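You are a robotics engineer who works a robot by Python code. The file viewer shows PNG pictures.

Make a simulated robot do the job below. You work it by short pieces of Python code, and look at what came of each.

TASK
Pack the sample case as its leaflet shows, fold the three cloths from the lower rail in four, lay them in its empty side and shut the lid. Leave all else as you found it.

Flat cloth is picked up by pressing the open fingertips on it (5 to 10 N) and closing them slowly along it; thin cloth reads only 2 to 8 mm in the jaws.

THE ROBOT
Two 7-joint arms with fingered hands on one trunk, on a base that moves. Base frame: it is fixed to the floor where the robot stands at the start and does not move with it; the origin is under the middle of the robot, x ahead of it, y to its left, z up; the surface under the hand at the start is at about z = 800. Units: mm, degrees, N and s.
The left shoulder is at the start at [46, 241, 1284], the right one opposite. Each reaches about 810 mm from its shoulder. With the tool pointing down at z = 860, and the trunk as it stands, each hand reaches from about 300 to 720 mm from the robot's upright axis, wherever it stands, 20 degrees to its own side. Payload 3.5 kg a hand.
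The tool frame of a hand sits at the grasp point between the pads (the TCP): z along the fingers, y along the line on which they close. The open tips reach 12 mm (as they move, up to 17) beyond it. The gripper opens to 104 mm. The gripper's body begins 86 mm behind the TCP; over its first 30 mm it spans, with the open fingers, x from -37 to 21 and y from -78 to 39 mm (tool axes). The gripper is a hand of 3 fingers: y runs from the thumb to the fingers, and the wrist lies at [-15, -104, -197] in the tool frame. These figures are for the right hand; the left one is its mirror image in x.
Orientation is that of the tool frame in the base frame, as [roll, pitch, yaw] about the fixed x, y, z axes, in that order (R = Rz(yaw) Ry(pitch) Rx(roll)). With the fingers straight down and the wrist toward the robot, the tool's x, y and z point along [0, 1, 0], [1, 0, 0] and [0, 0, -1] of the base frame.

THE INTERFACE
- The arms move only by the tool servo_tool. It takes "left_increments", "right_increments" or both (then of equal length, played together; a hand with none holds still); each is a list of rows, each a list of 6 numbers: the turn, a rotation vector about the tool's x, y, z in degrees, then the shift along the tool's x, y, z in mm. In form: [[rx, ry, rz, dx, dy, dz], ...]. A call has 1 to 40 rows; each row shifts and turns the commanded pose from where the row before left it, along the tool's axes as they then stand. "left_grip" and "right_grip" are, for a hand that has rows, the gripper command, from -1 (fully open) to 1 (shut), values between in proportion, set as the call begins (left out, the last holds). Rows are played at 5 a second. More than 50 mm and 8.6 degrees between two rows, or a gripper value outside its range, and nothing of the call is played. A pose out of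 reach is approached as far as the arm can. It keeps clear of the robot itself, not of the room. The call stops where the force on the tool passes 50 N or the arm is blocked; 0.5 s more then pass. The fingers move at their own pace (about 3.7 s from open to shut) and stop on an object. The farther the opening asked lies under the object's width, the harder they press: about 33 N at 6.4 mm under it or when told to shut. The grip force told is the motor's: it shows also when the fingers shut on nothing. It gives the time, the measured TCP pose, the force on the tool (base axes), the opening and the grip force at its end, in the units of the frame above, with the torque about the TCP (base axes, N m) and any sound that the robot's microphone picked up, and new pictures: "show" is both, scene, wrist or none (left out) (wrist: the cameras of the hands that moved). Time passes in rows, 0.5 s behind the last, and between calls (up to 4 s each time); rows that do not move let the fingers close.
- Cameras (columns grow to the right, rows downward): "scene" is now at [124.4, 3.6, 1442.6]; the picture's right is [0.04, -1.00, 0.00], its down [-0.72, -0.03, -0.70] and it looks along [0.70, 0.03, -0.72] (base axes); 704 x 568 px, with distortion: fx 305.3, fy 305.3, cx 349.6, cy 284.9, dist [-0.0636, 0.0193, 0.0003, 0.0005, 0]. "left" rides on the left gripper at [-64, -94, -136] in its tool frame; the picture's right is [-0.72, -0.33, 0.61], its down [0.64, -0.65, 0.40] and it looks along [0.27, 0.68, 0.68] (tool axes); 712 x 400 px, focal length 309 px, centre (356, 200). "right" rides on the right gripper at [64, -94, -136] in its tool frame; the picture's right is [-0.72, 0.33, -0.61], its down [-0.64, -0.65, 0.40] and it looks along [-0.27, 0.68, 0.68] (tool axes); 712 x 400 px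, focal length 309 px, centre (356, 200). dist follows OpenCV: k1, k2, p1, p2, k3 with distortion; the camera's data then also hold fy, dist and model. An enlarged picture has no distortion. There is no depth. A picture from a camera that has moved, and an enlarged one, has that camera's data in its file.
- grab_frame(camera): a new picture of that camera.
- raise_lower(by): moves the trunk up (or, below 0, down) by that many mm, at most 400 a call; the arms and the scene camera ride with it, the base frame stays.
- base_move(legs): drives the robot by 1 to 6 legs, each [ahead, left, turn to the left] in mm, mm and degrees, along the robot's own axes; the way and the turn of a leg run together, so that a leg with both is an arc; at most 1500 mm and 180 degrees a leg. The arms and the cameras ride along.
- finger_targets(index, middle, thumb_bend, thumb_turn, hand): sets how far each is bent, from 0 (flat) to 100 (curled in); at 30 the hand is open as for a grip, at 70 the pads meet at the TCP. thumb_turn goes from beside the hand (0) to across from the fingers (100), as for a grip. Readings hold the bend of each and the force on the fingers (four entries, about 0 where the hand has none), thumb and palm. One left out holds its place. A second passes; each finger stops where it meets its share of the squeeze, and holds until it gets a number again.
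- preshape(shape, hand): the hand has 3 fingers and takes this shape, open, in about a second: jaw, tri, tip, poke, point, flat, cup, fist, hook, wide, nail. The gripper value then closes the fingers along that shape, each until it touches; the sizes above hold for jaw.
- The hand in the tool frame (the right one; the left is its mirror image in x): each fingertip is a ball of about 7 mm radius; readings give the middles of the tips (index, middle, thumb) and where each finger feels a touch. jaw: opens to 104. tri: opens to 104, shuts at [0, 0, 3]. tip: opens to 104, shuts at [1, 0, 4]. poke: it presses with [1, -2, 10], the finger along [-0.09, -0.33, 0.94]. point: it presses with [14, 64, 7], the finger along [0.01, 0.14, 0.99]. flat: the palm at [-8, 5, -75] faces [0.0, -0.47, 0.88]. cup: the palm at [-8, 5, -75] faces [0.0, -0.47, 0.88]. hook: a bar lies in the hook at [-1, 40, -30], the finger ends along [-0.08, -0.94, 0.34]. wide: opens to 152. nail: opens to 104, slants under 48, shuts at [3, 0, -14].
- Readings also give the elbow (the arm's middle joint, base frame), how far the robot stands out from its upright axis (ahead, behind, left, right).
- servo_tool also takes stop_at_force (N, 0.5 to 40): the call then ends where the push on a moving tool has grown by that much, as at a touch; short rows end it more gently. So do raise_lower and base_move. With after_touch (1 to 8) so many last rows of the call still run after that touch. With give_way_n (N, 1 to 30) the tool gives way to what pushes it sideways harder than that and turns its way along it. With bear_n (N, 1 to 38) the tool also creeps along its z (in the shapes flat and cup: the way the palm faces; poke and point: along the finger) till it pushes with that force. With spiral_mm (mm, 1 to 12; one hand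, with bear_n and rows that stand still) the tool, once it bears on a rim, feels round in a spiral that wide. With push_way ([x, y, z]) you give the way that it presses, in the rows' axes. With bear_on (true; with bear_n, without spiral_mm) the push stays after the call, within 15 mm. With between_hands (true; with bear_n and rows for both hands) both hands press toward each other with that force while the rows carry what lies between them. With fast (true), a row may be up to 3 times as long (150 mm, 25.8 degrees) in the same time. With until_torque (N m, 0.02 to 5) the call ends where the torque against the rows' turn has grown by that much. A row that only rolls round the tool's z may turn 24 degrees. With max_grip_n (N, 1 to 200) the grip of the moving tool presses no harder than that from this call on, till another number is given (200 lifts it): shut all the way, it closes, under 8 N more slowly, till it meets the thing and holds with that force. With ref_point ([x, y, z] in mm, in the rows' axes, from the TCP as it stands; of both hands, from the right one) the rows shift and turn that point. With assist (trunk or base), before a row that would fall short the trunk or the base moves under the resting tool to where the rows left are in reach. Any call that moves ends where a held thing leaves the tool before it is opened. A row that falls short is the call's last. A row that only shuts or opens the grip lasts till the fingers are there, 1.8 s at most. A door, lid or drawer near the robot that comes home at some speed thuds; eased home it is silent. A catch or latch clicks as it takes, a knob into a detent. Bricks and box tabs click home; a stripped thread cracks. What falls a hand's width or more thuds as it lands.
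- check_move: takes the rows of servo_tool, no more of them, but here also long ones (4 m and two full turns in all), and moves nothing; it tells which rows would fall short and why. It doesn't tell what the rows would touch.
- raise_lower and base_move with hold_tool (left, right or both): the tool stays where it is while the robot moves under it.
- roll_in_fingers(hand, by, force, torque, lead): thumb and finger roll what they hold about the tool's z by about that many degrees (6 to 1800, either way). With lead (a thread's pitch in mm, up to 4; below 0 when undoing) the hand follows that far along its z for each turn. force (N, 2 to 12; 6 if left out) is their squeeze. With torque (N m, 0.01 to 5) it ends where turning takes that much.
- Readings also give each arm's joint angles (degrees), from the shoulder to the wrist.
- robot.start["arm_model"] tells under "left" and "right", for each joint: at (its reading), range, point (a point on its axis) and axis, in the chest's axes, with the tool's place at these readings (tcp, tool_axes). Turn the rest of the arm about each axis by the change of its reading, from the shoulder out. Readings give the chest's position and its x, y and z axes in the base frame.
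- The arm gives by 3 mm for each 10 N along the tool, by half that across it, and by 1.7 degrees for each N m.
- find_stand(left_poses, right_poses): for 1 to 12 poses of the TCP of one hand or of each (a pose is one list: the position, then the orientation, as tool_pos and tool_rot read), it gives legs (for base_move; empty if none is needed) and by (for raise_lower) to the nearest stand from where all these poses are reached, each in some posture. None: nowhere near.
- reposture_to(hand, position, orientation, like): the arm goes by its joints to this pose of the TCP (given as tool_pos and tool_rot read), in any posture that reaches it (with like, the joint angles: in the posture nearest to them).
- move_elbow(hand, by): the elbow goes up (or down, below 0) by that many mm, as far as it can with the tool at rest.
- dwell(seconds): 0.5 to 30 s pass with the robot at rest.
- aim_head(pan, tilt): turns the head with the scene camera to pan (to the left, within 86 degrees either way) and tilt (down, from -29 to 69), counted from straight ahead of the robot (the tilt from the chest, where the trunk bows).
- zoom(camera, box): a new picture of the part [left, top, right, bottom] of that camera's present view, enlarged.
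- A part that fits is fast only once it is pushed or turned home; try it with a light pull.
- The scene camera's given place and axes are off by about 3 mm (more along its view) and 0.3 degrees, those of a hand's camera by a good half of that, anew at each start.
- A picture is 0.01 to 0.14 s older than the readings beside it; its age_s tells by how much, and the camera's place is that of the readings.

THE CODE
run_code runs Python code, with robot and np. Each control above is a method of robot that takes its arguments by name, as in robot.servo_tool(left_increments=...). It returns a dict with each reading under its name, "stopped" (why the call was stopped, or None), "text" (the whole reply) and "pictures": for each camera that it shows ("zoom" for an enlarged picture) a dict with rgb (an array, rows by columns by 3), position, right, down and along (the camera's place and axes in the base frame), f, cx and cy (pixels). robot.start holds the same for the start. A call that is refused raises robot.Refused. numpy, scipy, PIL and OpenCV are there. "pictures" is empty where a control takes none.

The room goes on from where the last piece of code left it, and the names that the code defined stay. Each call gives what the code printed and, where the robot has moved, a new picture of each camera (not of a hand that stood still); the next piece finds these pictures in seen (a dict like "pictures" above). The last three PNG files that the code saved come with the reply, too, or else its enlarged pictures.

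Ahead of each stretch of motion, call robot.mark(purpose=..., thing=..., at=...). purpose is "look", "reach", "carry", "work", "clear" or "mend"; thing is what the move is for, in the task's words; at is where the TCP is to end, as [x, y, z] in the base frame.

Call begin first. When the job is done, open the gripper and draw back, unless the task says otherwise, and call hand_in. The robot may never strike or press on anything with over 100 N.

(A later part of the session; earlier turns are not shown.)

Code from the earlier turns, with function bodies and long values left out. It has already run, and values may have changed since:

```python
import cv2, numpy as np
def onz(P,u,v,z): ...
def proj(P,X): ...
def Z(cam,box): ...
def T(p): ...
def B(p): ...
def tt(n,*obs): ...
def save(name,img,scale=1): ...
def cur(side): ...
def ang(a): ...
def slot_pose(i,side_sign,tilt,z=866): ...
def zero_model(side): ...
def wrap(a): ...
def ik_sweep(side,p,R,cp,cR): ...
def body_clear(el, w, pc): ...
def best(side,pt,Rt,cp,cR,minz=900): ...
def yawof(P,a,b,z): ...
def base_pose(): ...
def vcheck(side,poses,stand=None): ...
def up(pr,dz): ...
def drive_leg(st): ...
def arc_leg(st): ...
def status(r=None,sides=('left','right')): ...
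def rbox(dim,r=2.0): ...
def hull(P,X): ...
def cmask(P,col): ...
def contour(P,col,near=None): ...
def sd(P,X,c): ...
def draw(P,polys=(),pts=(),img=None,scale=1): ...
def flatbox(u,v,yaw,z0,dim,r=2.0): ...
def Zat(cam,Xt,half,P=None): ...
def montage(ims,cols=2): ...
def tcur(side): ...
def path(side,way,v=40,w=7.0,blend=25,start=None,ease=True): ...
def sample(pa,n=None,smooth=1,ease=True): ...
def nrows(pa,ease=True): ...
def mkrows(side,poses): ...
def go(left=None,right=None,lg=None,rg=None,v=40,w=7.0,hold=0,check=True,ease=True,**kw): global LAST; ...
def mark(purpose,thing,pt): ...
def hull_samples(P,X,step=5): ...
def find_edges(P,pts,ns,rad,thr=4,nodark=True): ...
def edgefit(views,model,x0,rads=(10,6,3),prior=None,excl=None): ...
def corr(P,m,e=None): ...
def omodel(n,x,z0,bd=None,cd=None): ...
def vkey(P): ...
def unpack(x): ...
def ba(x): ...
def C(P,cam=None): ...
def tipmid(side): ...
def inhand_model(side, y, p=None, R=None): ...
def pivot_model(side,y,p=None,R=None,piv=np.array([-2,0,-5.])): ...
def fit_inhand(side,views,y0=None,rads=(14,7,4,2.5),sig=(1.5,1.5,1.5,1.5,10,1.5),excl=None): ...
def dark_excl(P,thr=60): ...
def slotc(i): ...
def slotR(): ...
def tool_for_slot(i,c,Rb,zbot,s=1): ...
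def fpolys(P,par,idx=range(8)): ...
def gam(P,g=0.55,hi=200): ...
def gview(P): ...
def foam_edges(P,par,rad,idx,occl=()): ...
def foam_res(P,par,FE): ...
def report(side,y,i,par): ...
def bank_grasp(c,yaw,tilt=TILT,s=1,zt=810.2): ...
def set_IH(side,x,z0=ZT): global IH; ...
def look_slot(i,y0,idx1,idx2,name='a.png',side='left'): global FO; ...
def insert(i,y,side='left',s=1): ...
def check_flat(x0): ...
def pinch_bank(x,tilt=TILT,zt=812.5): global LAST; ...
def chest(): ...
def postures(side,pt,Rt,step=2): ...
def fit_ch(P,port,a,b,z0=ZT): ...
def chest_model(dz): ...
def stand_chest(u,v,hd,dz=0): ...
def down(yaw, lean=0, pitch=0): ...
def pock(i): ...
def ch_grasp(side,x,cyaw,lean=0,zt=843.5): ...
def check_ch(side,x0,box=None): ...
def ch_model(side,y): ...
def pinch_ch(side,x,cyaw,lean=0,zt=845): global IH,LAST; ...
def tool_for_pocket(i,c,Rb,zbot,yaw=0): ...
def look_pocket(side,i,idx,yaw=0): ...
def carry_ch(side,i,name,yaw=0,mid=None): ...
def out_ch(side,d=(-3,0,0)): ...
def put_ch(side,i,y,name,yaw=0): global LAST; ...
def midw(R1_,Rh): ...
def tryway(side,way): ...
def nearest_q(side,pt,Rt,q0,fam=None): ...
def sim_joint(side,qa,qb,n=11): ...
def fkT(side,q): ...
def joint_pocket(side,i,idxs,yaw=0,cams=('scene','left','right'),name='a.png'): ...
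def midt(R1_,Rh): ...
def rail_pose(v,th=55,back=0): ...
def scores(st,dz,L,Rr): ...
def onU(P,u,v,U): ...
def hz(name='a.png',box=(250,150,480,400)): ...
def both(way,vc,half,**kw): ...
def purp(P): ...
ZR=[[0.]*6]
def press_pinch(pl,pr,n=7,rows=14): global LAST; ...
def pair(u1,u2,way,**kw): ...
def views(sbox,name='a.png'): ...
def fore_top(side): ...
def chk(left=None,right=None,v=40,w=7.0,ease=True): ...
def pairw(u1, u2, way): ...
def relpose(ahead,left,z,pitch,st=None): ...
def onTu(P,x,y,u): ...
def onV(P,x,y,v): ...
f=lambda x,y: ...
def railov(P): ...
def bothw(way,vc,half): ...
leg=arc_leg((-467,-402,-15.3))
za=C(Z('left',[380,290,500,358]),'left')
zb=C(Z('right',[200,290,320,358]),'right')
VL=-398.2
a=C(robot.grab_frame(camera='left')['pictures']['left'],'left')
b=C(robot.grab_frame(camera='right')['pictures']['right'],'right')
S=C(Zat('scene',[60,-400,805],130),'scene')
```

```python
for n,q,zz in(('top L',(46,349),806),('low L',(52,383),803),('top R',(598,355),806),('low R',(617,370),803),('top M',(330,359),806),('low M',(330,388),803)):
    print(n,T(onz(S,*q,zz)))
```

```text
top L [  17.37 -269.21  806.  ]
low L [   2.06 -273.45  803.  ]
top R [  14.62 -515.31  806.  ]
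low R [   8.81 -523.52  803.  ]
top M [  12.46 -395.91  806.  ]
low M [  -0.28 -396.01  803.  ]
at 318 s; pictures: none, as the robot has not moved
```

```python
cur_st=(-466.8,-400.2,-15.6)
print('pinch here',scores(cur_st,140,[([40,-395,812],down(-90)),([40,-395,960],down(-90))],[([112,-395,812],down(90)),([112,-395,960],down(90))]))
def casescore(st,u1=230,u2=302,pl=16,pr=10):
    Ls=[([u1,-437,950],down(-90,0,pl)),([u1,-432,919],down(-90,0,pl)),([u1,-330,872],down(-90,0,pl/2)),([u1,-243,846],down(-90))]
    Rs=[([u2,-437,950],down(90)),([u2,-432,919],down(90)),([u2,-330,872],down(90,0,pr/2)),([u2,-243,846],down(90,0,pr))]
    return scores(st,140,Ls,Rs)
for st in [(-280,-299,-5.3),(-283,-320,-6),(-283,-340,-6),(-283,-320,-10),(-283,-300,-10),(-283,-280,-15.3),(-283,-300,-15.3),(-283,-320,-15.3),(-283,-340,-15.3)]:
    print(st,casescore(st),casescore(st,pl=8,pr=0))
```

```text
pinch here ([37, 45], [-99, 22])
(-280, -299, -5.3) ([4, 0, 18, 27], [50, 47, 37, 20]) ([-3, -99, 16, 27], [50, 47, 38, 19])
(-283, -320, -6) ([11, 9, 23, 29], [48, 45, 33, 9]) ([6, 4, 21, 29], [48, 45, 33, 6])
(-283, -340, -6) ([15, 14, 26, 30], [48, 45, 31, -2]) ([11, 10, 25, 30], [48, 45, 30, -99])
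(-283, -320, -10) ([20, 19, 31, 38], [41, 38, 23, -99]) ([16, 15, 29, 38], [41, 38, 22, -99])
(-283, -300, -10) ([15, 14, 27, 36], [41, 38, 25, -99]) ([11, 10, 26, 36], [41, 38, 25, -99])
(-283, -280, -15.3) ([22, 21, 34, 43], [29, 26, 8, -99]) ([17, 17, 32, 43], [29, 26, 9, -99])
(-283, -300, -15.3) ([26, 25, 37, 46], [30, 26, 4, -99]) ([22, 21, 36, 46], [30, 26, 4, -99])
(-283, -320, -15.3) ([30, 29, 41, 47], [29, 25, -99, -99]) ([26, 26, 39, 47], [29, 25, -99, -99])
(-283, -340, -15.3) ([33, 33, 44, 48], [29, 25, -99, -99]) ([30, 29, 42, 48], [29, 25, -99, -99])
at 318 s; pictures: none, as the robot has not moved
```

```python
SC=(-283,-312,-6)
mL=([55,-325,890],down(-42));mR=([105,-465,890],down(48))
for f_ in (0,0.5,1):
    st=tuple(np.array(cur_st)*(1-f_)+np.array(SC)*f_);print(st,scores(st,140,[mL],[mR]))
print(scores(SC,140,[([38,-395,812],down(-90))],[([110,-395,812],down(90))]),casescore(SC))
mark('clear','pink cloth',mL[0])
LAST=robot.servo_tool(left_increments=ZR*4,right_increments=ZR*4,left_grip=0.5,right_grip=0.5);status()
r=go(left=[([123,VL+95.7,858],down(0,0,8),12),mL],right=[([123,VL-95.7,858],down(0,0,8),12),mR],w=8)
status()
S=C(Zat('scene',[70,-400,805],130),'scene');save('z.png',gam(S,0.7))
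```

```text
(np.float64(-466.8), np.float64(-400.2), np.float64(-15.6)) ([49], [49])
(np.float64(-374.9), np.float64(-356.1), np.float64(-10.8)) ([35], [34])
(np.float64(-283.0), np.float64(-312.0), np.float64(-6.0)) ([25], [10])
([28], [37]) ([9, 6, 21, 28], [48, 45, 33, 12])
t 320.4 stopped None base [-466.76 -400.15] -15.6 
left T [ 128.07 -302.53  825.3 ] F [-0.66  0.13 -0.9 ] gap 27.2 grip 0.1 ff [0.1, 0.2, 0.0, 0.1, 0.1, 0.0] 
    q [58.6, 21.8, -81.4, 77.4, 11.1, -57.3, 76.2] el [-175.18  -75.92 1078.  ] tips [[-6.1, 19.7, 4.1], [11.2, 24.4, 5.2], [-0.1, -21.1, 3.5]]
right T [ 127.84 -493.46  825.3 ] F [-0.69 -0.5  -0.9 ] gap 25.6 grip 0.0 ff [0.1, 0.0, 0.1, 0.0, 0.0, 0.1] 
    q [46.6, 16.7, -61.4, 76.7, 3.3, -58.9, 61.1] el [-207.4 -704.7 1034. ] tips [[6.0, 20.2, 4.5], [-11.2, 21.2, 4.0], [0.2, -20.8, 3.7]]
t 322.9 stopped None base [-466.76 -400.15] -15.6 
left T [  54.24 -325.21  889.6 ] F [-0.03  0.1  -0.3 ] gap 26.3 grip 0.1 ff [0.1, 0.1, 0.0, 0.0, 0.1, 0.1] 
    q [72.4, 33.9, -88.8, 94.1, 53.3, -45.9, 27.7] el [-165.58  -16.27 1145.  ] tips [[-6.1, 19.7, 4.1], [11.3, 20.1, 4.3], [-0.1, -21.1, 3.5]]
right T [ 105.08 -464.85  890.1 ] F [ 0.16 -0.58  0.1 ] gap 25.6 grip 0.0 ff [0.1, 0.0, 0.0, 0.0, 0.1, 0.1] 
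    q [62.6, 22.8, -66.9, 75.1, 60.3, -53.6, -2.7] el [-164.05 -734.31 1102.  ] tips [[6.0, 20.2, 4.5], [-11.2, 21.2, 4.0], [0.2, -20.8, 3.7]]
at 323 s; pictures: scene, right, left, z.png
```

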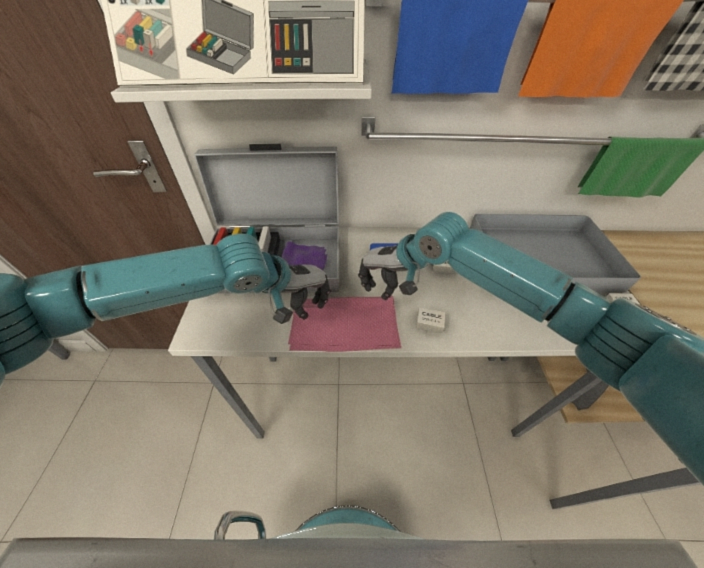

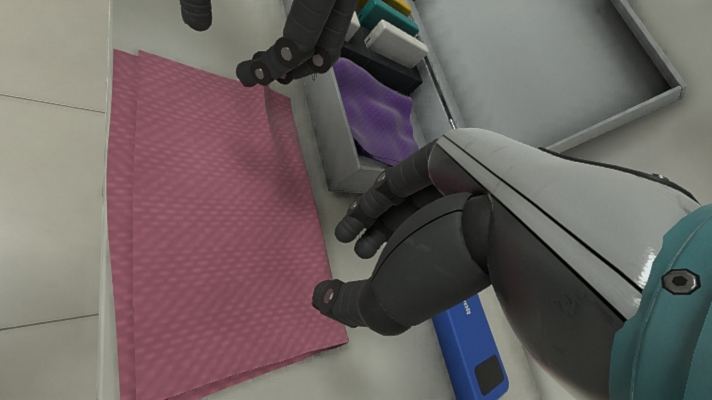

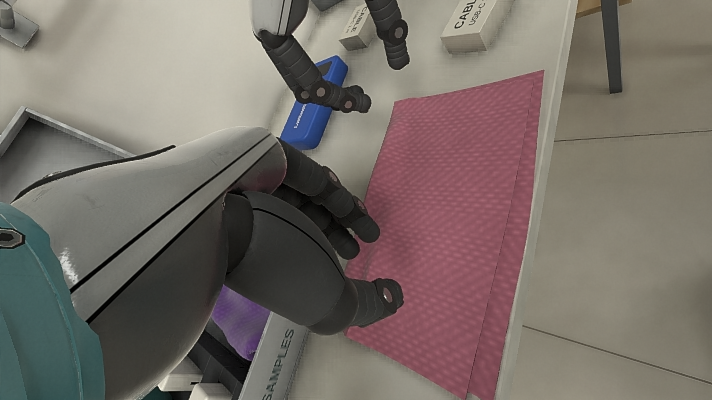

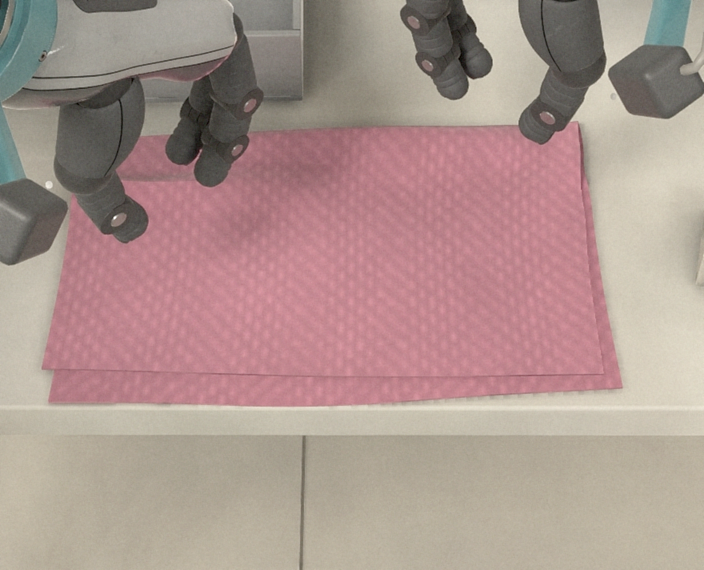

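```python
Zc=C(Z('scene',[180,130,380,300]),'scene')
def caseov(P,du=0,dv=0):
    c=[(168,-17),(168,-376),(378,-376),(378,-17)]
    return draw(P,polys=[proj(P,np.array([B([u+du,v+dv,848]) for u,v in c])),proj(P,np.array([B([168+du,-376+dv,848]),B([168+du,-376+dv,801])]))],img=gam(P,0.7),scale=2)
save('z.png',np.array(caseov(Zc)))
a=C(robot.grab_frame(camera='left')['pictures']['left'],'left');b=C(robot.grab_frame(camera='right')['pictures']['right'],'right')
print('front right bottom corner now',T(onz(S,303,99,800.8)),' top ',T(onz(S,303,36,848)))
print(T(onz(b,328,190,800.8)))
for n,q,zz in(('top L',(42,369),806),('low L',(49,402),803),('top R',(603,374),806),('low R',(622,388),803),('fold R',(580,123),810),('fold M',(350,127),810),('fold L',(135,137),810)):
    print(n,T(onz(S,*q,zz)))
print('fold L',T(onz(a,346,335,808)),T(onz(b,290,97,808)))
```

```text
front right bottom corner now [ 177.21 -380.42  800.8 ]  top  [ 177.4  -381.39  848.  ]
[ 178.25 -375.09  800.8 ]
top L [  16.75 -269.37  806.  ]
low L [   2.19 -273.9   803.  ]
top R [  14.61 -515.75  806.  ]
low R [   9.4 -523.9  803. ]
fold R [ 154.12 -518.73  810.  ]
fold M [ 151.24 -404.44  810.  ]
fold L [ 144.59 -298.66  810.  ]
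fold L [ 121.78 -271.15  808.  ] [ 150.64 -273.23  808.  ]
at 323 s; pictures: z.png
```

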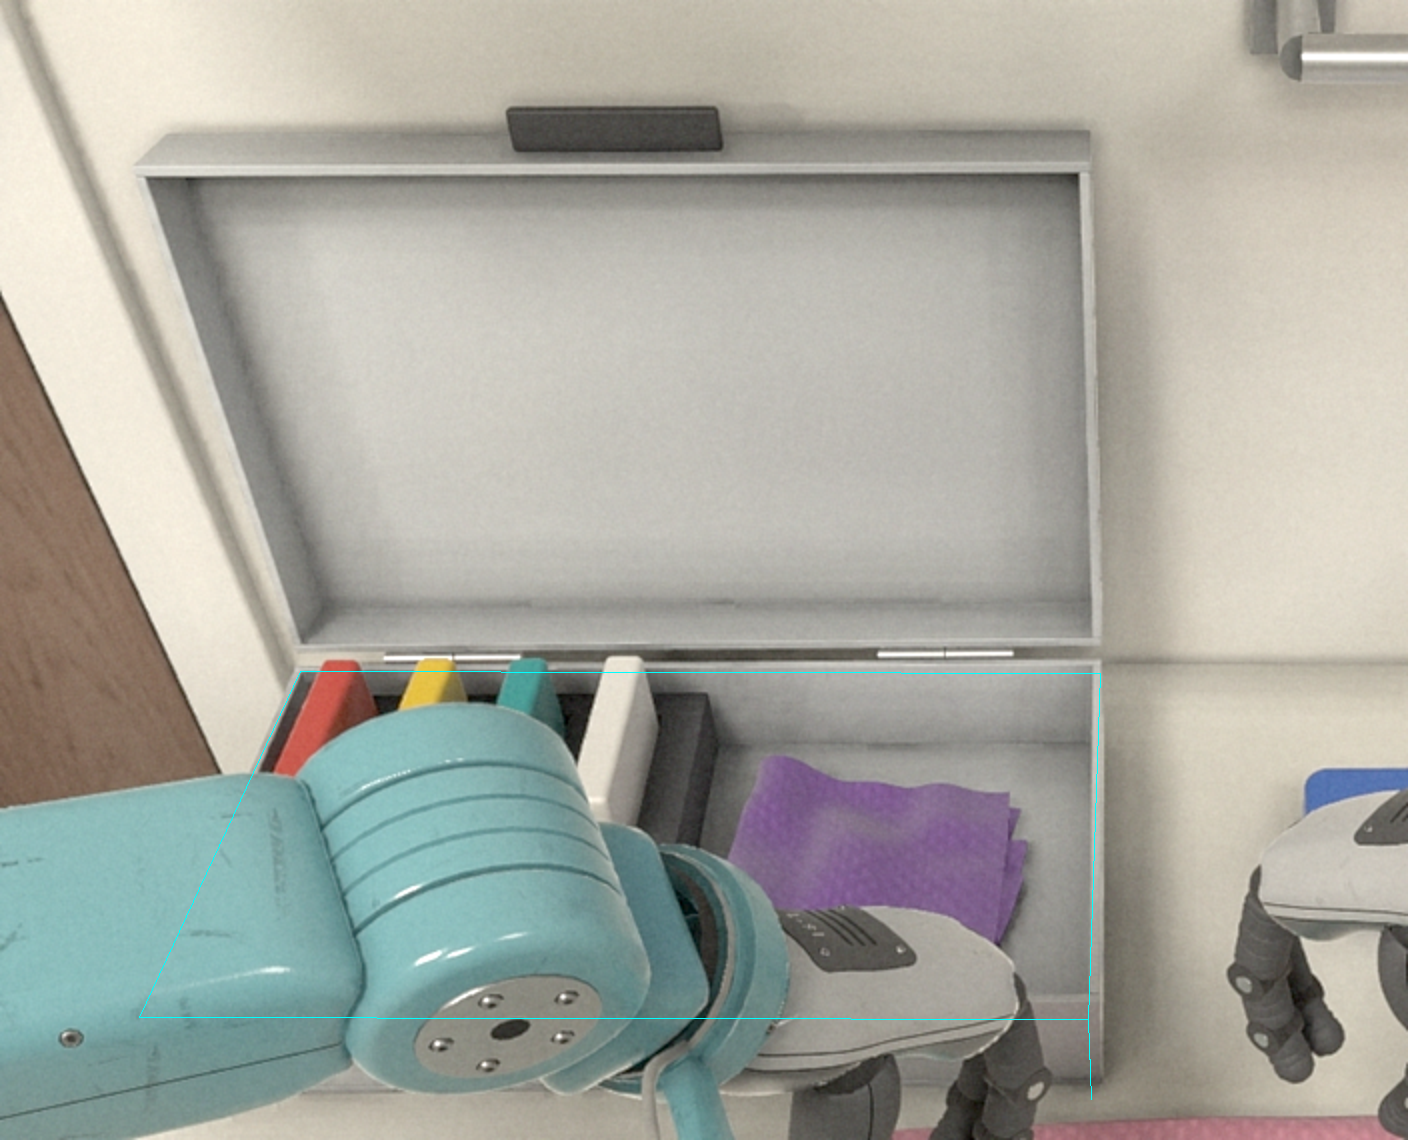

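```python
for n,q in(('rear R',(1100,661)),('rear L',(299,666)),('front R',(1103,996))):
    print(n,T(onz(Zc,q[0]/2-0.25,q[1]/2-0.25,848)))
zb=C(Z('right',[560,30,712,116]),'right');save('z.png',gam(zb,0.6))
tt('lid top R',(Zc,544,85),(b,683,89))
tt('lid top R',(Zc,544,85),(a,26,107))
```

```text
rear R [ 387.4  -375.38  848.  ]
rear L [381.8  -15.04 848.  ]
front R [ 180.33 -381.21  848.  ]
lid top R [ 416.02 -374.72 1058.66] [0.2, 0.2]
lid top R [ 416.74 -375.07 1058.4 ] [0.2, 0.2]
at 323 s; pictures: z.png
```

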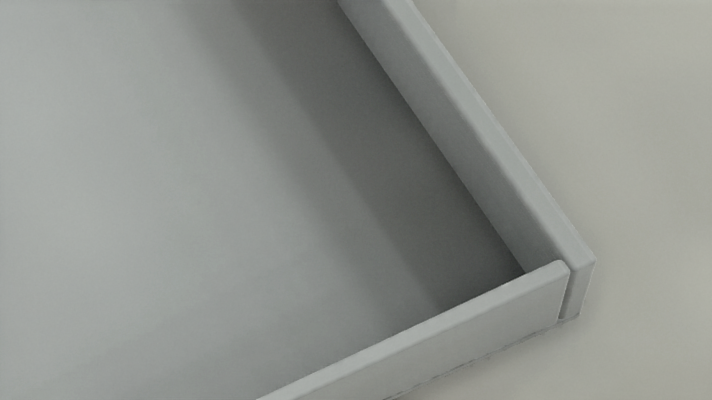

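```python
SC=(-282,-312,-6)
leg=arc_leg(SC);print(leg)
mark('reach','pink cloth',[40,-395,812])
LAST=robot.base_move(legs=[leg],hold_tool='both');status()
S=C(Zat('scene',[80,-400,805],140),'scene');save('z.png',gam(S,0.7))
```

```text
[191.32523902227325, 73.46478488624808, 9.599999999999994]
t 327.7 stopped None base [-282.5  -313.45] -6.0 
left T [  53.55 -326.13  889.5 ] F [-0.27  0.24 -1.  ] gap 26.3 grip 0.1 ff [0.0, 0.0, 0.0, 0.1, 0.1, 0.0] 
    q [62.9, 17.0, -93.4, 117.6, 27.3, -69.6, 53.4] el [ -33.     33.48 1087.  ] tips [[-6.1, 19.7, 4.1], [11.3, 20.1, 4.3], [-0.1, -21.1, 3.5]]
right T [ 103.98 -465.36  890.  ] F [0.39 0.11 0.2 ] gap 25.6 grip 0.1 ff [0.0, 0.1, 0.0, 0.1, 0.0, 0.0] 
    q [36.2, 70.2, -62.6, 132.8, 39.2, -47.6, 29.6] el [ -70.15 -800.9  1147.  ] tips [[6.0, 20.2, 4.5], [-11.2, 21.2, 4.0], [0.2, -20.8, 3.7]]
at 328 s; pictures: scene, z.png
```

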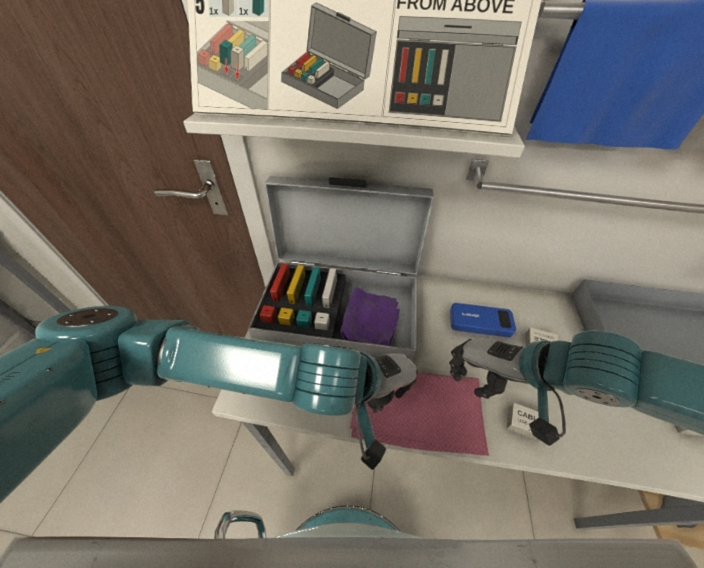

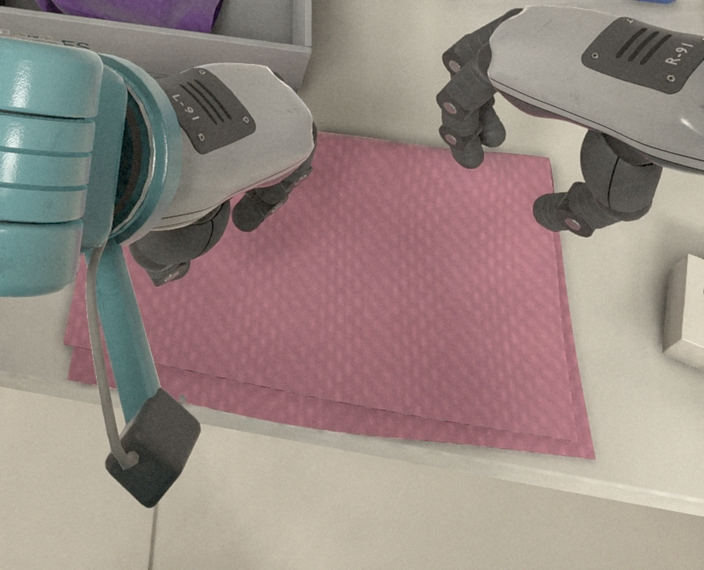

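```python
for n,q,zz in(('top L',(64,344),806),('low L',(67,380),803),('top R',(577,441),806),('low R',(595,459),803),('fold R',(549,158),810)):
    print(n,T(onz(S,*q,zz)))
VP=-395.5
r=go(left=[([42,-365,872],down(-72)),([42,VP,850],down(-90))],right=[([116,-428,872],down(74)),([116,VP,850],down(90))],lg=0.15,rg=0.15,w=8)
status()
S=C(Zat('scene',[80,-400,805],140),'scene');save('z.png',gam(S,0.7))
```

```text
top L [  17.7 -269.9  806. ]
low L [   2.45 -273.94  803.  ]
top R [  15.51 -516.1   806.  ]
low R [   9.93 -524.58  803.  ]
fold R [ 156.24 -517.85  810.  ]
t 329.7 stopped None base [-282.4  -313.43] -6.0 
left T [  42.3  -395.66  849.7 ] F [-0.61 -0.06  0.  ] gap 42.3 grip 0.0 ff [0.0, 0.1, 0.0, 0.0, 0.0, 0.0] 
    q [73.6, 3.9, -105.3, 92.0, 72.0, -38.4, -8.0] el [   6.69  -28.24 1129.  ] tips [[-5.1, 28.6, 4.0], [11.2, 29.3, 4.4], [0.2, -28.7, 3.0]]
right T [ 116.19 -395.15  850.2 ] F [ 0.24  0.27 -0.3 ] gap 43.2 grip 0.2 ff [0.0, 0.0, 0.1, 0.0, 0.0, 0.0] 
    q [50.0, 52.6, -72.8, 109.7, 78.2, -47.6, -33.9] el [  -5.83 -736.65 1109.  ] tips [[5.5, 28.6, 4.0], [-11.1, 29.4, 3.9], [0.6, -29.7, 4.0]]
at 330 s; pictures: scene, right, left, z.png
```

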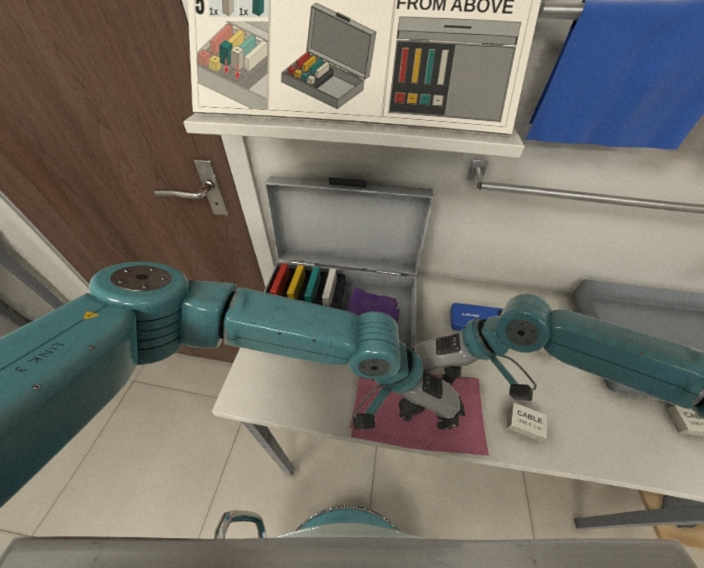

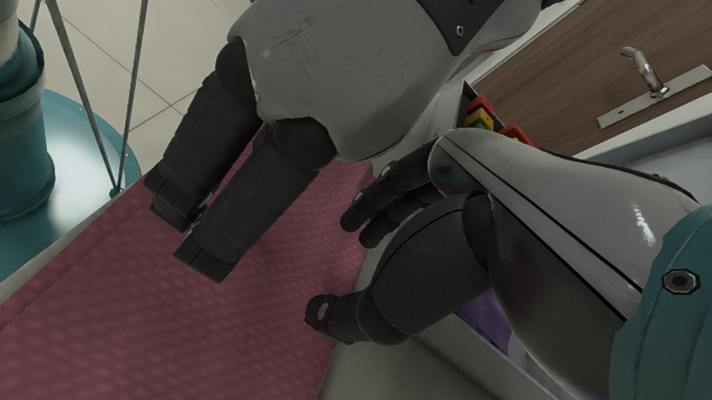

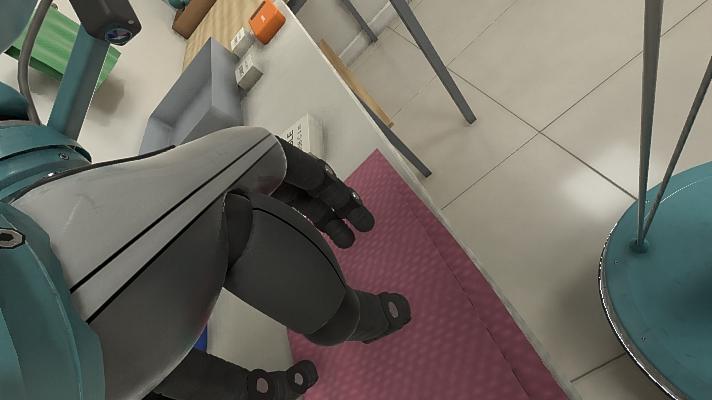

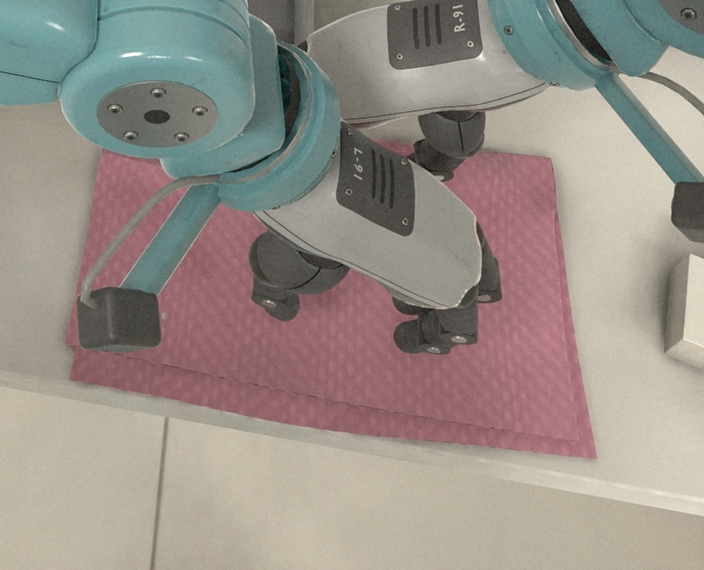

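```python
mark('work','pink cloth',[42,VP,813])
press_pinch(([42,VP,819],down(-90,0,0.8)),([116,VP,819],down(90,0,0.8)))
S=C(Zat('scene',[80,-400,805],140),'scene');save('z.png',gam(S,0.7));hz()
```

```text
t 331.6 stopped None base [-282.4  -313.43] -6.0 
left T [  41.29 -395.73  819.5 ] F [-0.04 -0.22 -0.1 ] gap 42.3 grip 0.1 ff [0.1, 0.0, 0.0, 0.1, 0.1, 0.0] 
    q [69.9, 3.4, -106.7, 88.0, 71.4, -35.3, -12.0] el [  -1.47  -32.54 1111.  ] tips [[-5.1, 28.6, 4.0], [11.2, 29.3, 4.4], [0.2, -28.7, 3.0]]
right T [ 116.71 -395.94  818.7 ] F [-0.14 -0.25  0.4 ] gap 43.2 grip 0.0 ff [0.1, 0.1, 0.0, 0.1, 0.1, 0.0] 
    q [47.0, 50.8, -73.6, 105.0, 78.4, -44.1, -38.9] el [  -9.6  -730.42 1096.  ] tips [[5.5, 28.6, 4.0], [-11.1, 29.4, 3.9], [0.6, -29.7, 4.0]]
t 332.9 stopped None base [-282.4  -313.43] -6.0 
left T [  42.29 -395.98  812.8 ] F [-0.25  0.55  7.7 ] gap 43.7 grip 0.1 ff [0.0, 0.0, 0.1, 0.0, 0.0, 0.0] 
    q [69.1, 3.1, -106.9, 86.5, 71.7, -34.7, -13.3] el [  -3.13  -34.03 1107.  ] tips [[-6.1, 28.3, 4.6], [11.2, 29.3, 4.4], [-0.9, -30.4, 3.0]]
right T [ 116.83 -395.59  813.4 ] F [-0.45 -1.37  9.1 ] gap 43.7 grip 0.1 ff [0.0, 0.0, 0.1, 0.0, 0.1, 0.1] 
    q [46.6, 50.3, -73.7, 104.0, 78.3, -43.7, -39.6] el [ -10.13 -728.49 1093.  ] tips [[5.5, 28.6, 4.0], [-11.1, 29.4, 3.9], [0.6, -29.7, 4.0]]
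t 337.9 stopped None base [-282.4  -313.43] -6.0 
left T [  41.82 -396.93  813.2 ] F [-0.18 -0.46  6.9 ] gap 0.0 grip 7.6 ff [0.1, 0.0, 0.1, 0.0, 0.1, 0.0] 
    q [69.0, 3.0, -106.9, 86.6, 71.5, -34.6, -13.1] el [  -3.13  -34.03 1107.  ] tips [[-7.2, 3.6, 3.6], [10.8, 4.0, 3.9], [1.4, -12.5, 3.5]]
right T [ 116.29 -394.39  813.8 ] F [-0.93  0.37  6.5 ] gap 0.0 grip 6.7 ff [0.0, 0.1, 0.0, 0.0, 0.0, 0.0] 
    q [46.5, 50.3, -73.6, 104.1, 78.3, -43.7, -39.4] el [ -10.13 -728.49 1093.  ] tips [[5.4, 2.3, 3.7], [-11.1, 1.8, 3.4], [0.9, -12.6, 2.4]]
at 338 s; pictures: scene, right, left, z.png, a.png
```

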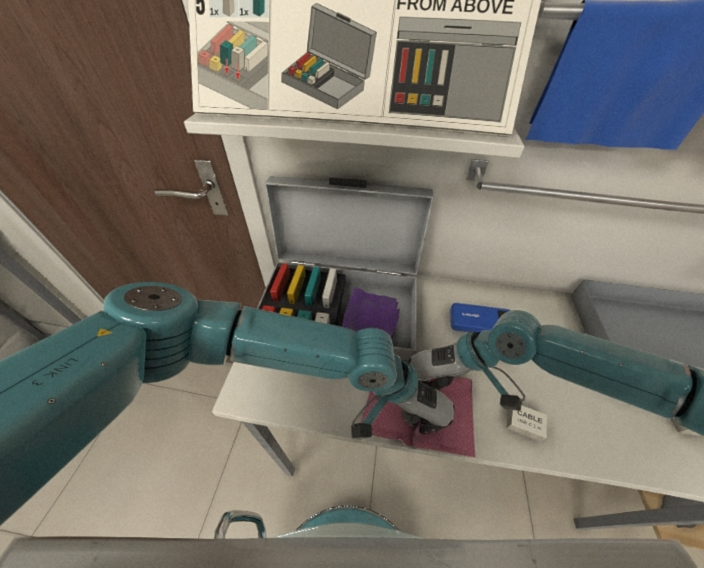

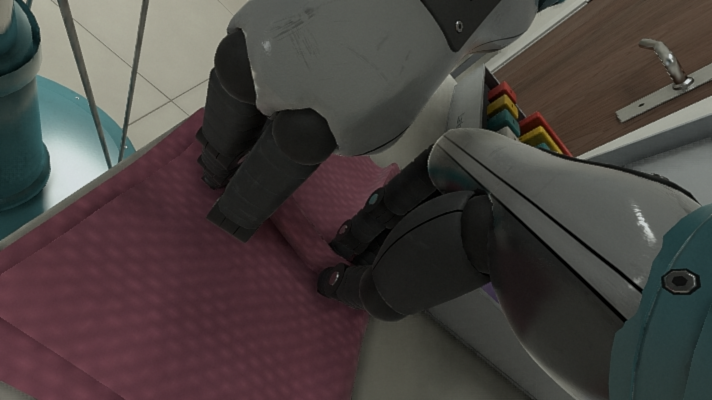

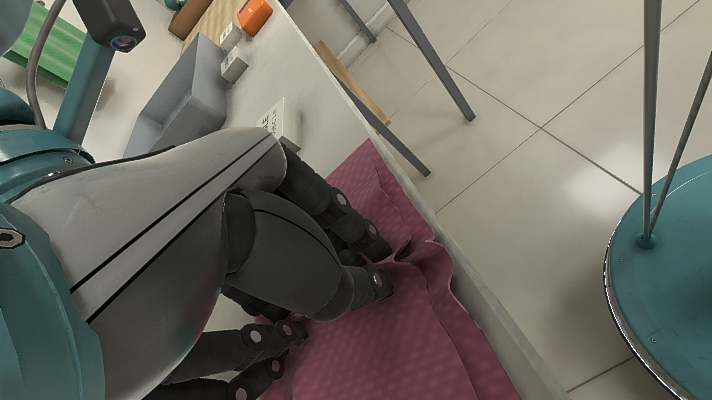

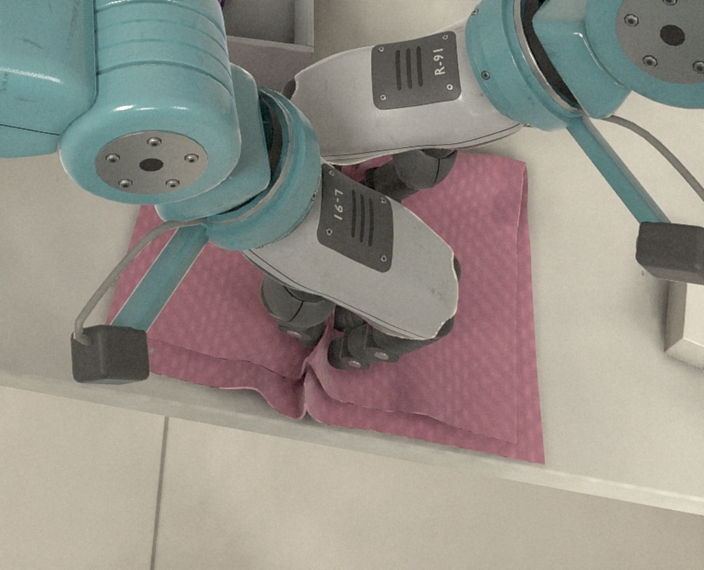

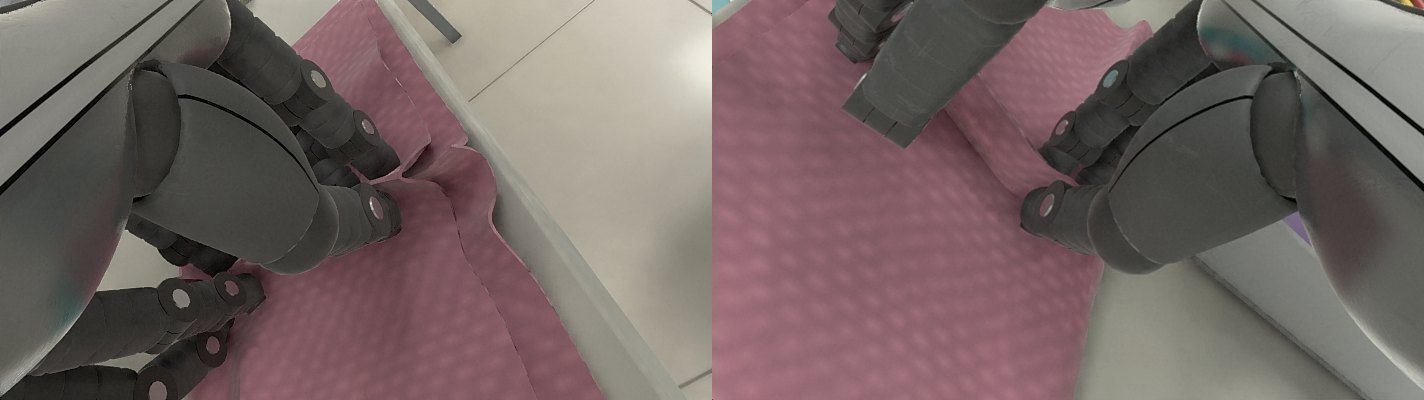

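```python
mark('carry','pink cloth',[236,-441,938])
r=go(**pairw(42,116,[(0,-395.5,830,7,0),(0,-398,890,15,2),(15,-415,945,20,8),(120,-445,956,22,16),(194,-440,940,16,18)]),max_grip_n=20,hold=3)
if r:
    status();print(fore_top('left'),fore_top('right'))
    z=C(Zat('scene',[260,-400,860],150),'scene')
    a=C(robot.grab_frame(camera='left')['pictures']['left'],'left');b=C(robot.grab_frame(camera='right')['pictures']['right'],'right')
    save('z.png',gam(z,0.6));save('a.png',montage([gam(a,0.55),gam(b,0.55)]))
```

```text
t 343.2 stopped None base [-282.4  -313.43] -6.0 
left T [ 235.75 -438.84  935.3 ] F [ 1.54  0.42 -1.2 ] gap 0.0 grip 20.1 ff [0.1, 0.0, 0.0, 0.1, 0.1, 0.0] 
    q [76.3, -23.3, -84.9, 14.7, 129.8, -57.7, -83.9] el [   3.73 -169.01 1165.  ] tips [[-5.8, 3.7, 3.3], [10.8, 4.0, 3.9], [2.0, -11.2, 2.8]]
right T [ 309.53 -439.08  936.4 ] F [-1.24 -0.03  0.2 ] gap 0.0 grip 20.4 ff [0.0, 0.0, 0.0, 0.0, 0.1, 0.1] 
    q [69.8, 36.5, -63.7, 61.5, 100.5, -71.9, -66.0] el [  70.33 -658.79 1150.  ] tips [[5.4, 2.3, 3.7], [-11.9, 0.6, 3.1], [0.9, -12.6, 2.4]]
(array([   3.46, -169.26, 1165.08]), array([ 250.08, -278.94, 1091.05])) (array([  70.72, -659.03, 1149.63]), array([ 325.14, -543.31, 1133.75]))
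at 343 s; pictures: scene, right, left, z.png, a.png
```

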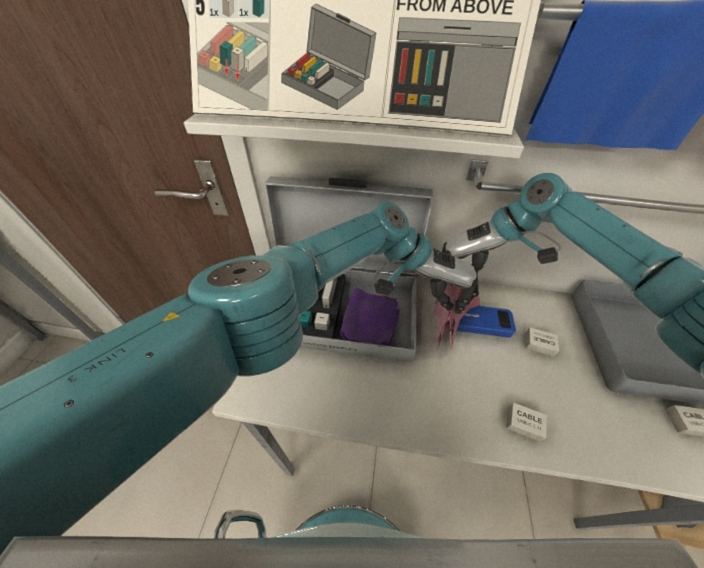

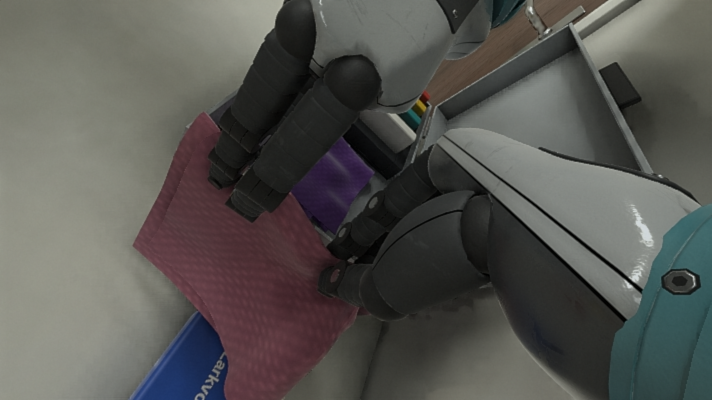

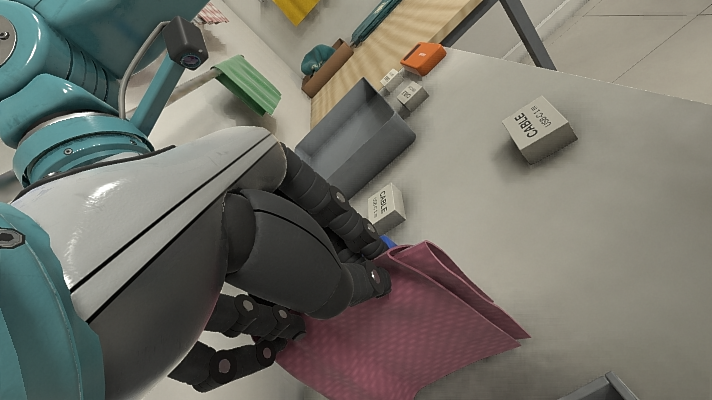

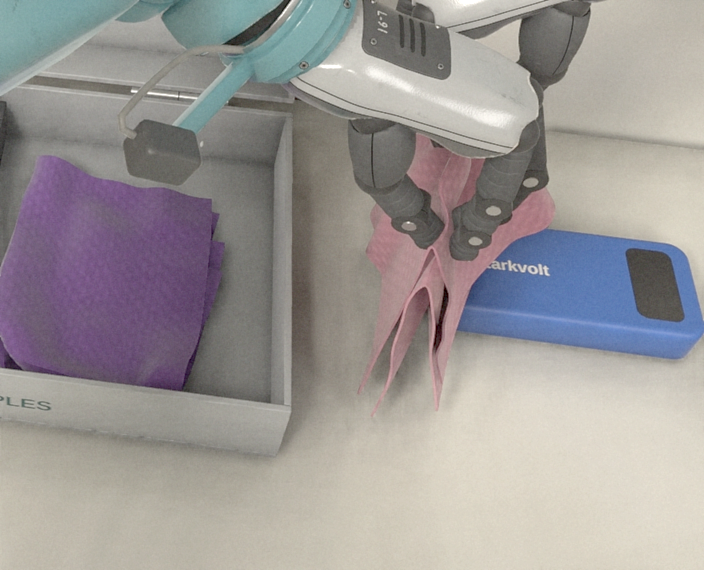

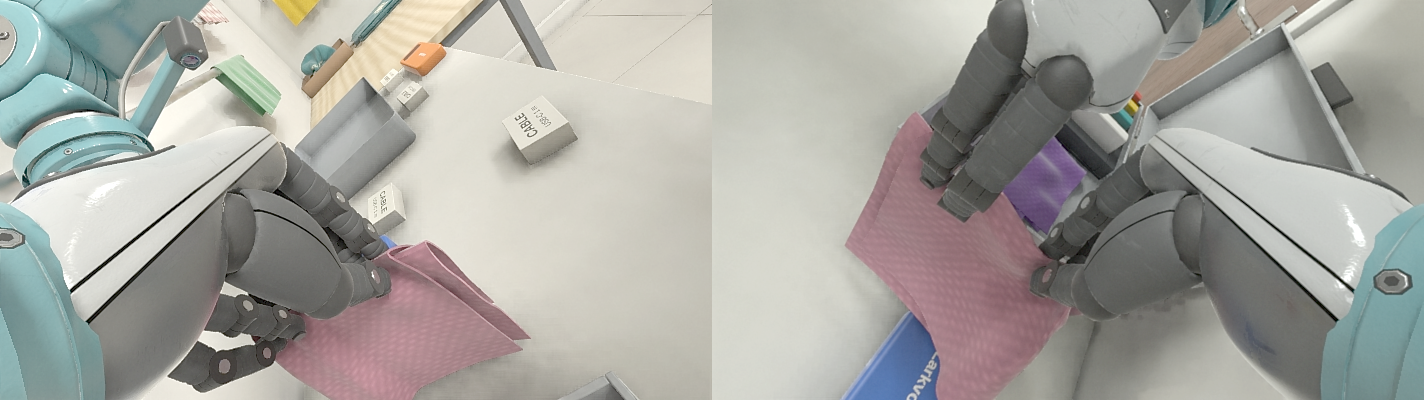

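```python
mark('carry','pink cloth',[235,-243,843])
r=go(**pairw(236,310,[(-1,-428,921,10,22,0),(-1,-390,900,14,19,0),(-1,-330,872,16,11,2),(-1,-275,858,14,4,6),(-1,-245,851,10,1,8),(-1,-242,843,8,0,8)]),max_grip_n=20,hold=2)
if r:
    status();print(fore_top('left'),fore_top('right'))
    z=C(Zat('scene',[270,-300,820],120),'scene')
    a=C(robot.grab_frame(camera='left')['pictures']['left'],'left');b=C(robot.grab_frame(camera='right')['pictures']['right'],'right')
    save('z.png',gam(z,0.6));save('a.png',montage([gam(a,0.55),gam(b,0.55)]))
```

```text
NOT MOVED: right hand would fall short: row 18 (row 18: the arm is stretched; short by 4.0 mm and 0.0 degrees; the last pose is in reach with the trunk moved by -50.0 mm; with assist the robot looks for a place from which the rows are in reach)
left fingertips at the last pose, as now bent (base frame): [[727.0, -202.0, 838.0], [743.0, -207.0, 838.0], [738.0, -190.0, 839.0]]
right fingertips at the last pose, as now bent (base frame): [[800.0, -213.0, 840.0], [817.0, -219.0, 841.0], [801.0, -228.0, 839.0]]
at 343 s; pictures: scene
```

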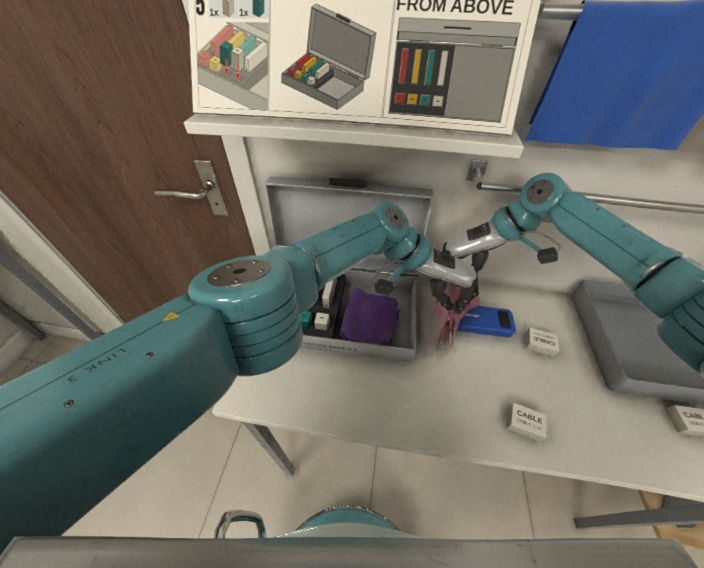

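```python
z=C(Zat('scene',[260,-400,860],150),'scene')
tt('near corner a',(z,361,393),(a,521,348));tt('near corner b',(z,375,417),(a,530,338))
def pairw(u1,u2,way):
    # way: (dU,v,z,speed,pitchL,pitchR,lean toward robot)
    L=[];Rr=[]
    for w in way:
        w=tuple(w)+(0,)*(7-len(w))
        L.append(([u1+w[0],w[1]-1.0,w[2]],down(-90,-w[6],w[4]),w[3]));Rr.append(([u2+w[0],w[1]+1.0,w[2]],down(90,w[6],w[5]),w[3]))
    return dict(left=L,right=Rr)
r=go(**pairw(236,310,[(0,-428,921,10,20,0,2),(0,-390,900,14,17,0,3),(0,-330,872,16,9,2,4),(0,-275,858,14,3,4,4),(0,-245,851,10,0,5,4),(0,-242,843,8,0,5,4)]),max_grip_n=20,hold=2)
if r:
    status();print(fore_top('left'),fore_top('right'))
    z=C(Zat('scene',[270,-300,820],120),'scene')
    a=C(robot.grab_frame(camera='left')['pictures']['left'],'left');b=C(robot.grab_frame(camera='right')['pictures']['right'],'right')
    save('z.png',gam(z,0.6));save('a.png',montage([gam(a,0.55),gam(b,0.55)]))
```

```text
near corner a [ 210.85 -421.35  820.23] [1.4, 1.4]
near corner b [ 204.54 -430.89  807.67] [1.9, 1.9]
t 348.2 stopped None base [-282.4  -313.43] -6.0 
left T [ 237.21 -244.06  841.6 ] F [ 0.22 -0.04 -0.6 ] gap 0.0 grip 19.6 ff [0.0, 0.0, 0.1, 0.0, 0.0, 0.0] 
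    q [75.5, 6.2, -98.3, 46.9, 120.2, -50.2, -77.4] el [   9.57  -16.04 1142.  ] tips [[-5.8, 3.7, 3.3], [10.8, 4.0, 3.9], [2.0, -11.2, 2.8]]
right T [ 310.82 -241.03  843.2 ] F [-1.25 -0.34 -0.3 ] gap 0.0 grip 19.7 ff [0.0, 0.0, 0.1, 0.0, 0.1, 0.1] 
    q [66.5, 2.5, -62.1, 28.4, 94.2, -55.3, -75.8] el [  75.72 -485.22 1115.  ] tips [[5.8, 1.1, 3.5], [-11.9, 0.6, 3.1], [0.9, -12.6, 2.4]]
(array([   9.98,  -16.36, 1141.9 ]), array([ 239.87, -138.16, 1038.7 ])) (array([  75.55, -485.04, 1114.41]), array([ 312.44, -361.16, 1031.33]))
at 348 s; pictures: scene, right, left, z.png, a.png
```

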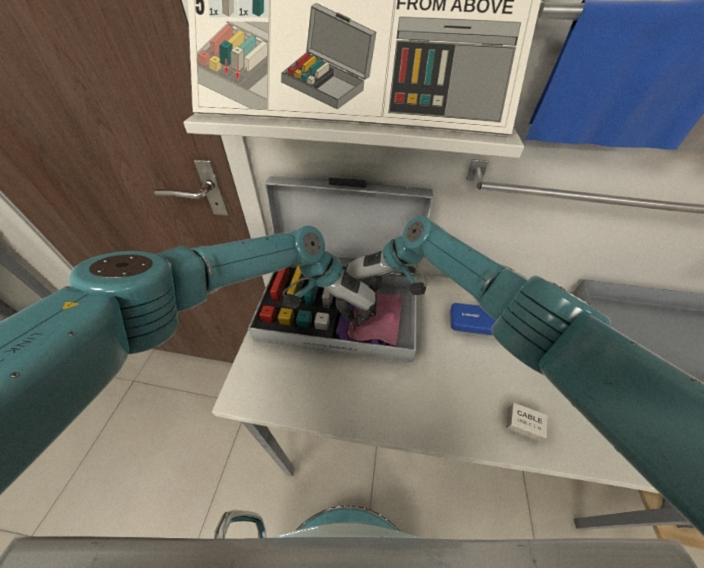

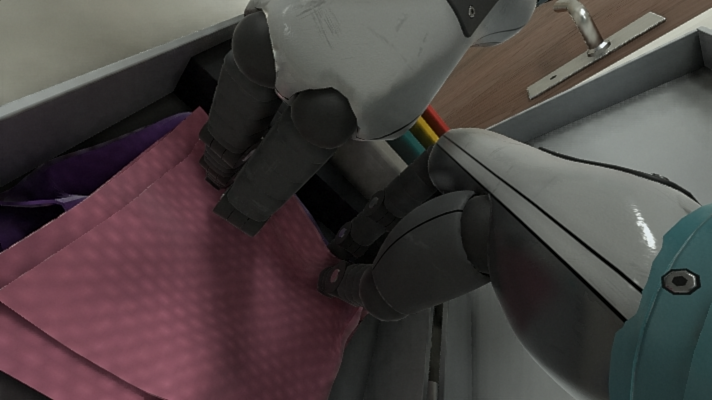

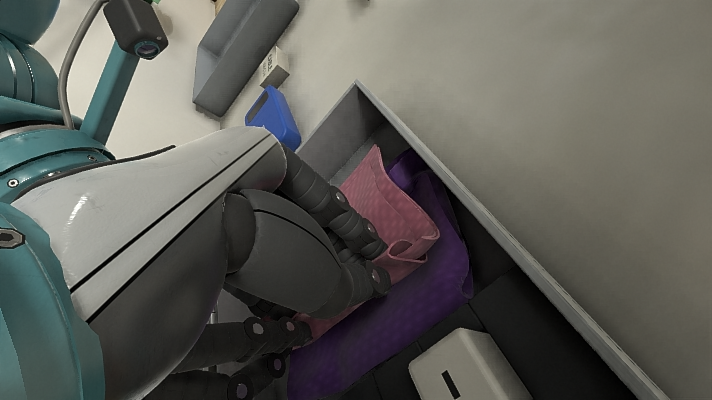

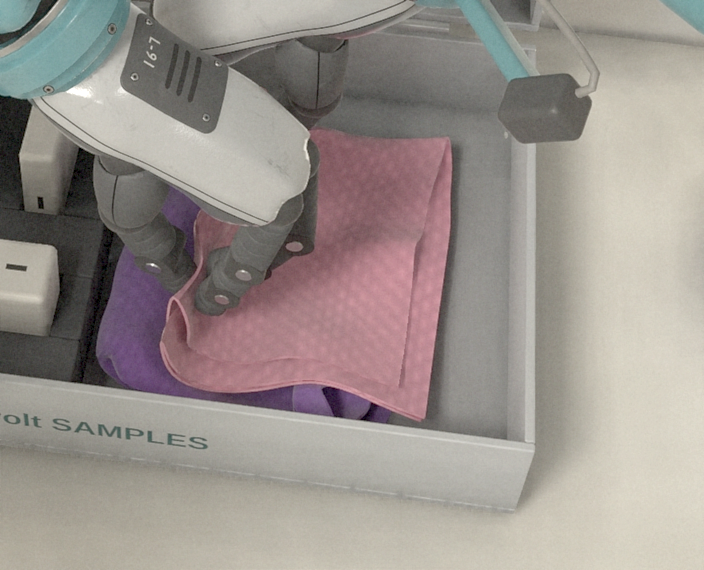

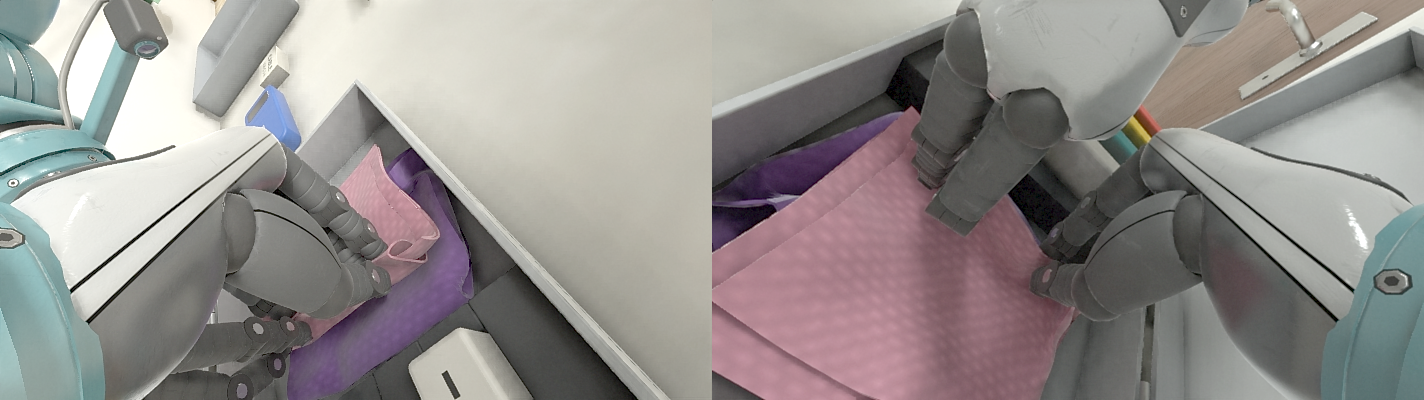

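```python
za=C(Z('left',[350,120,510,210]),'left');zb=C(Z('right',[0,130,200,242]),'right');zs=C(Zat('scene',[200,-290,815],45),'scene');za2=C(Z('left',[280,220,520,355]),'left')
save('a.png',montage([gam(za,0.45),gam(zb,0.4),gam(zs,0.55),gam(za2,0.45)]))
print(T(a['position']),T(b['position']))
```

```text
[ 164.3  -150.27  973.24] [ 239.04 -346.02  966.36]
at 348 s; pictures: a.png
```

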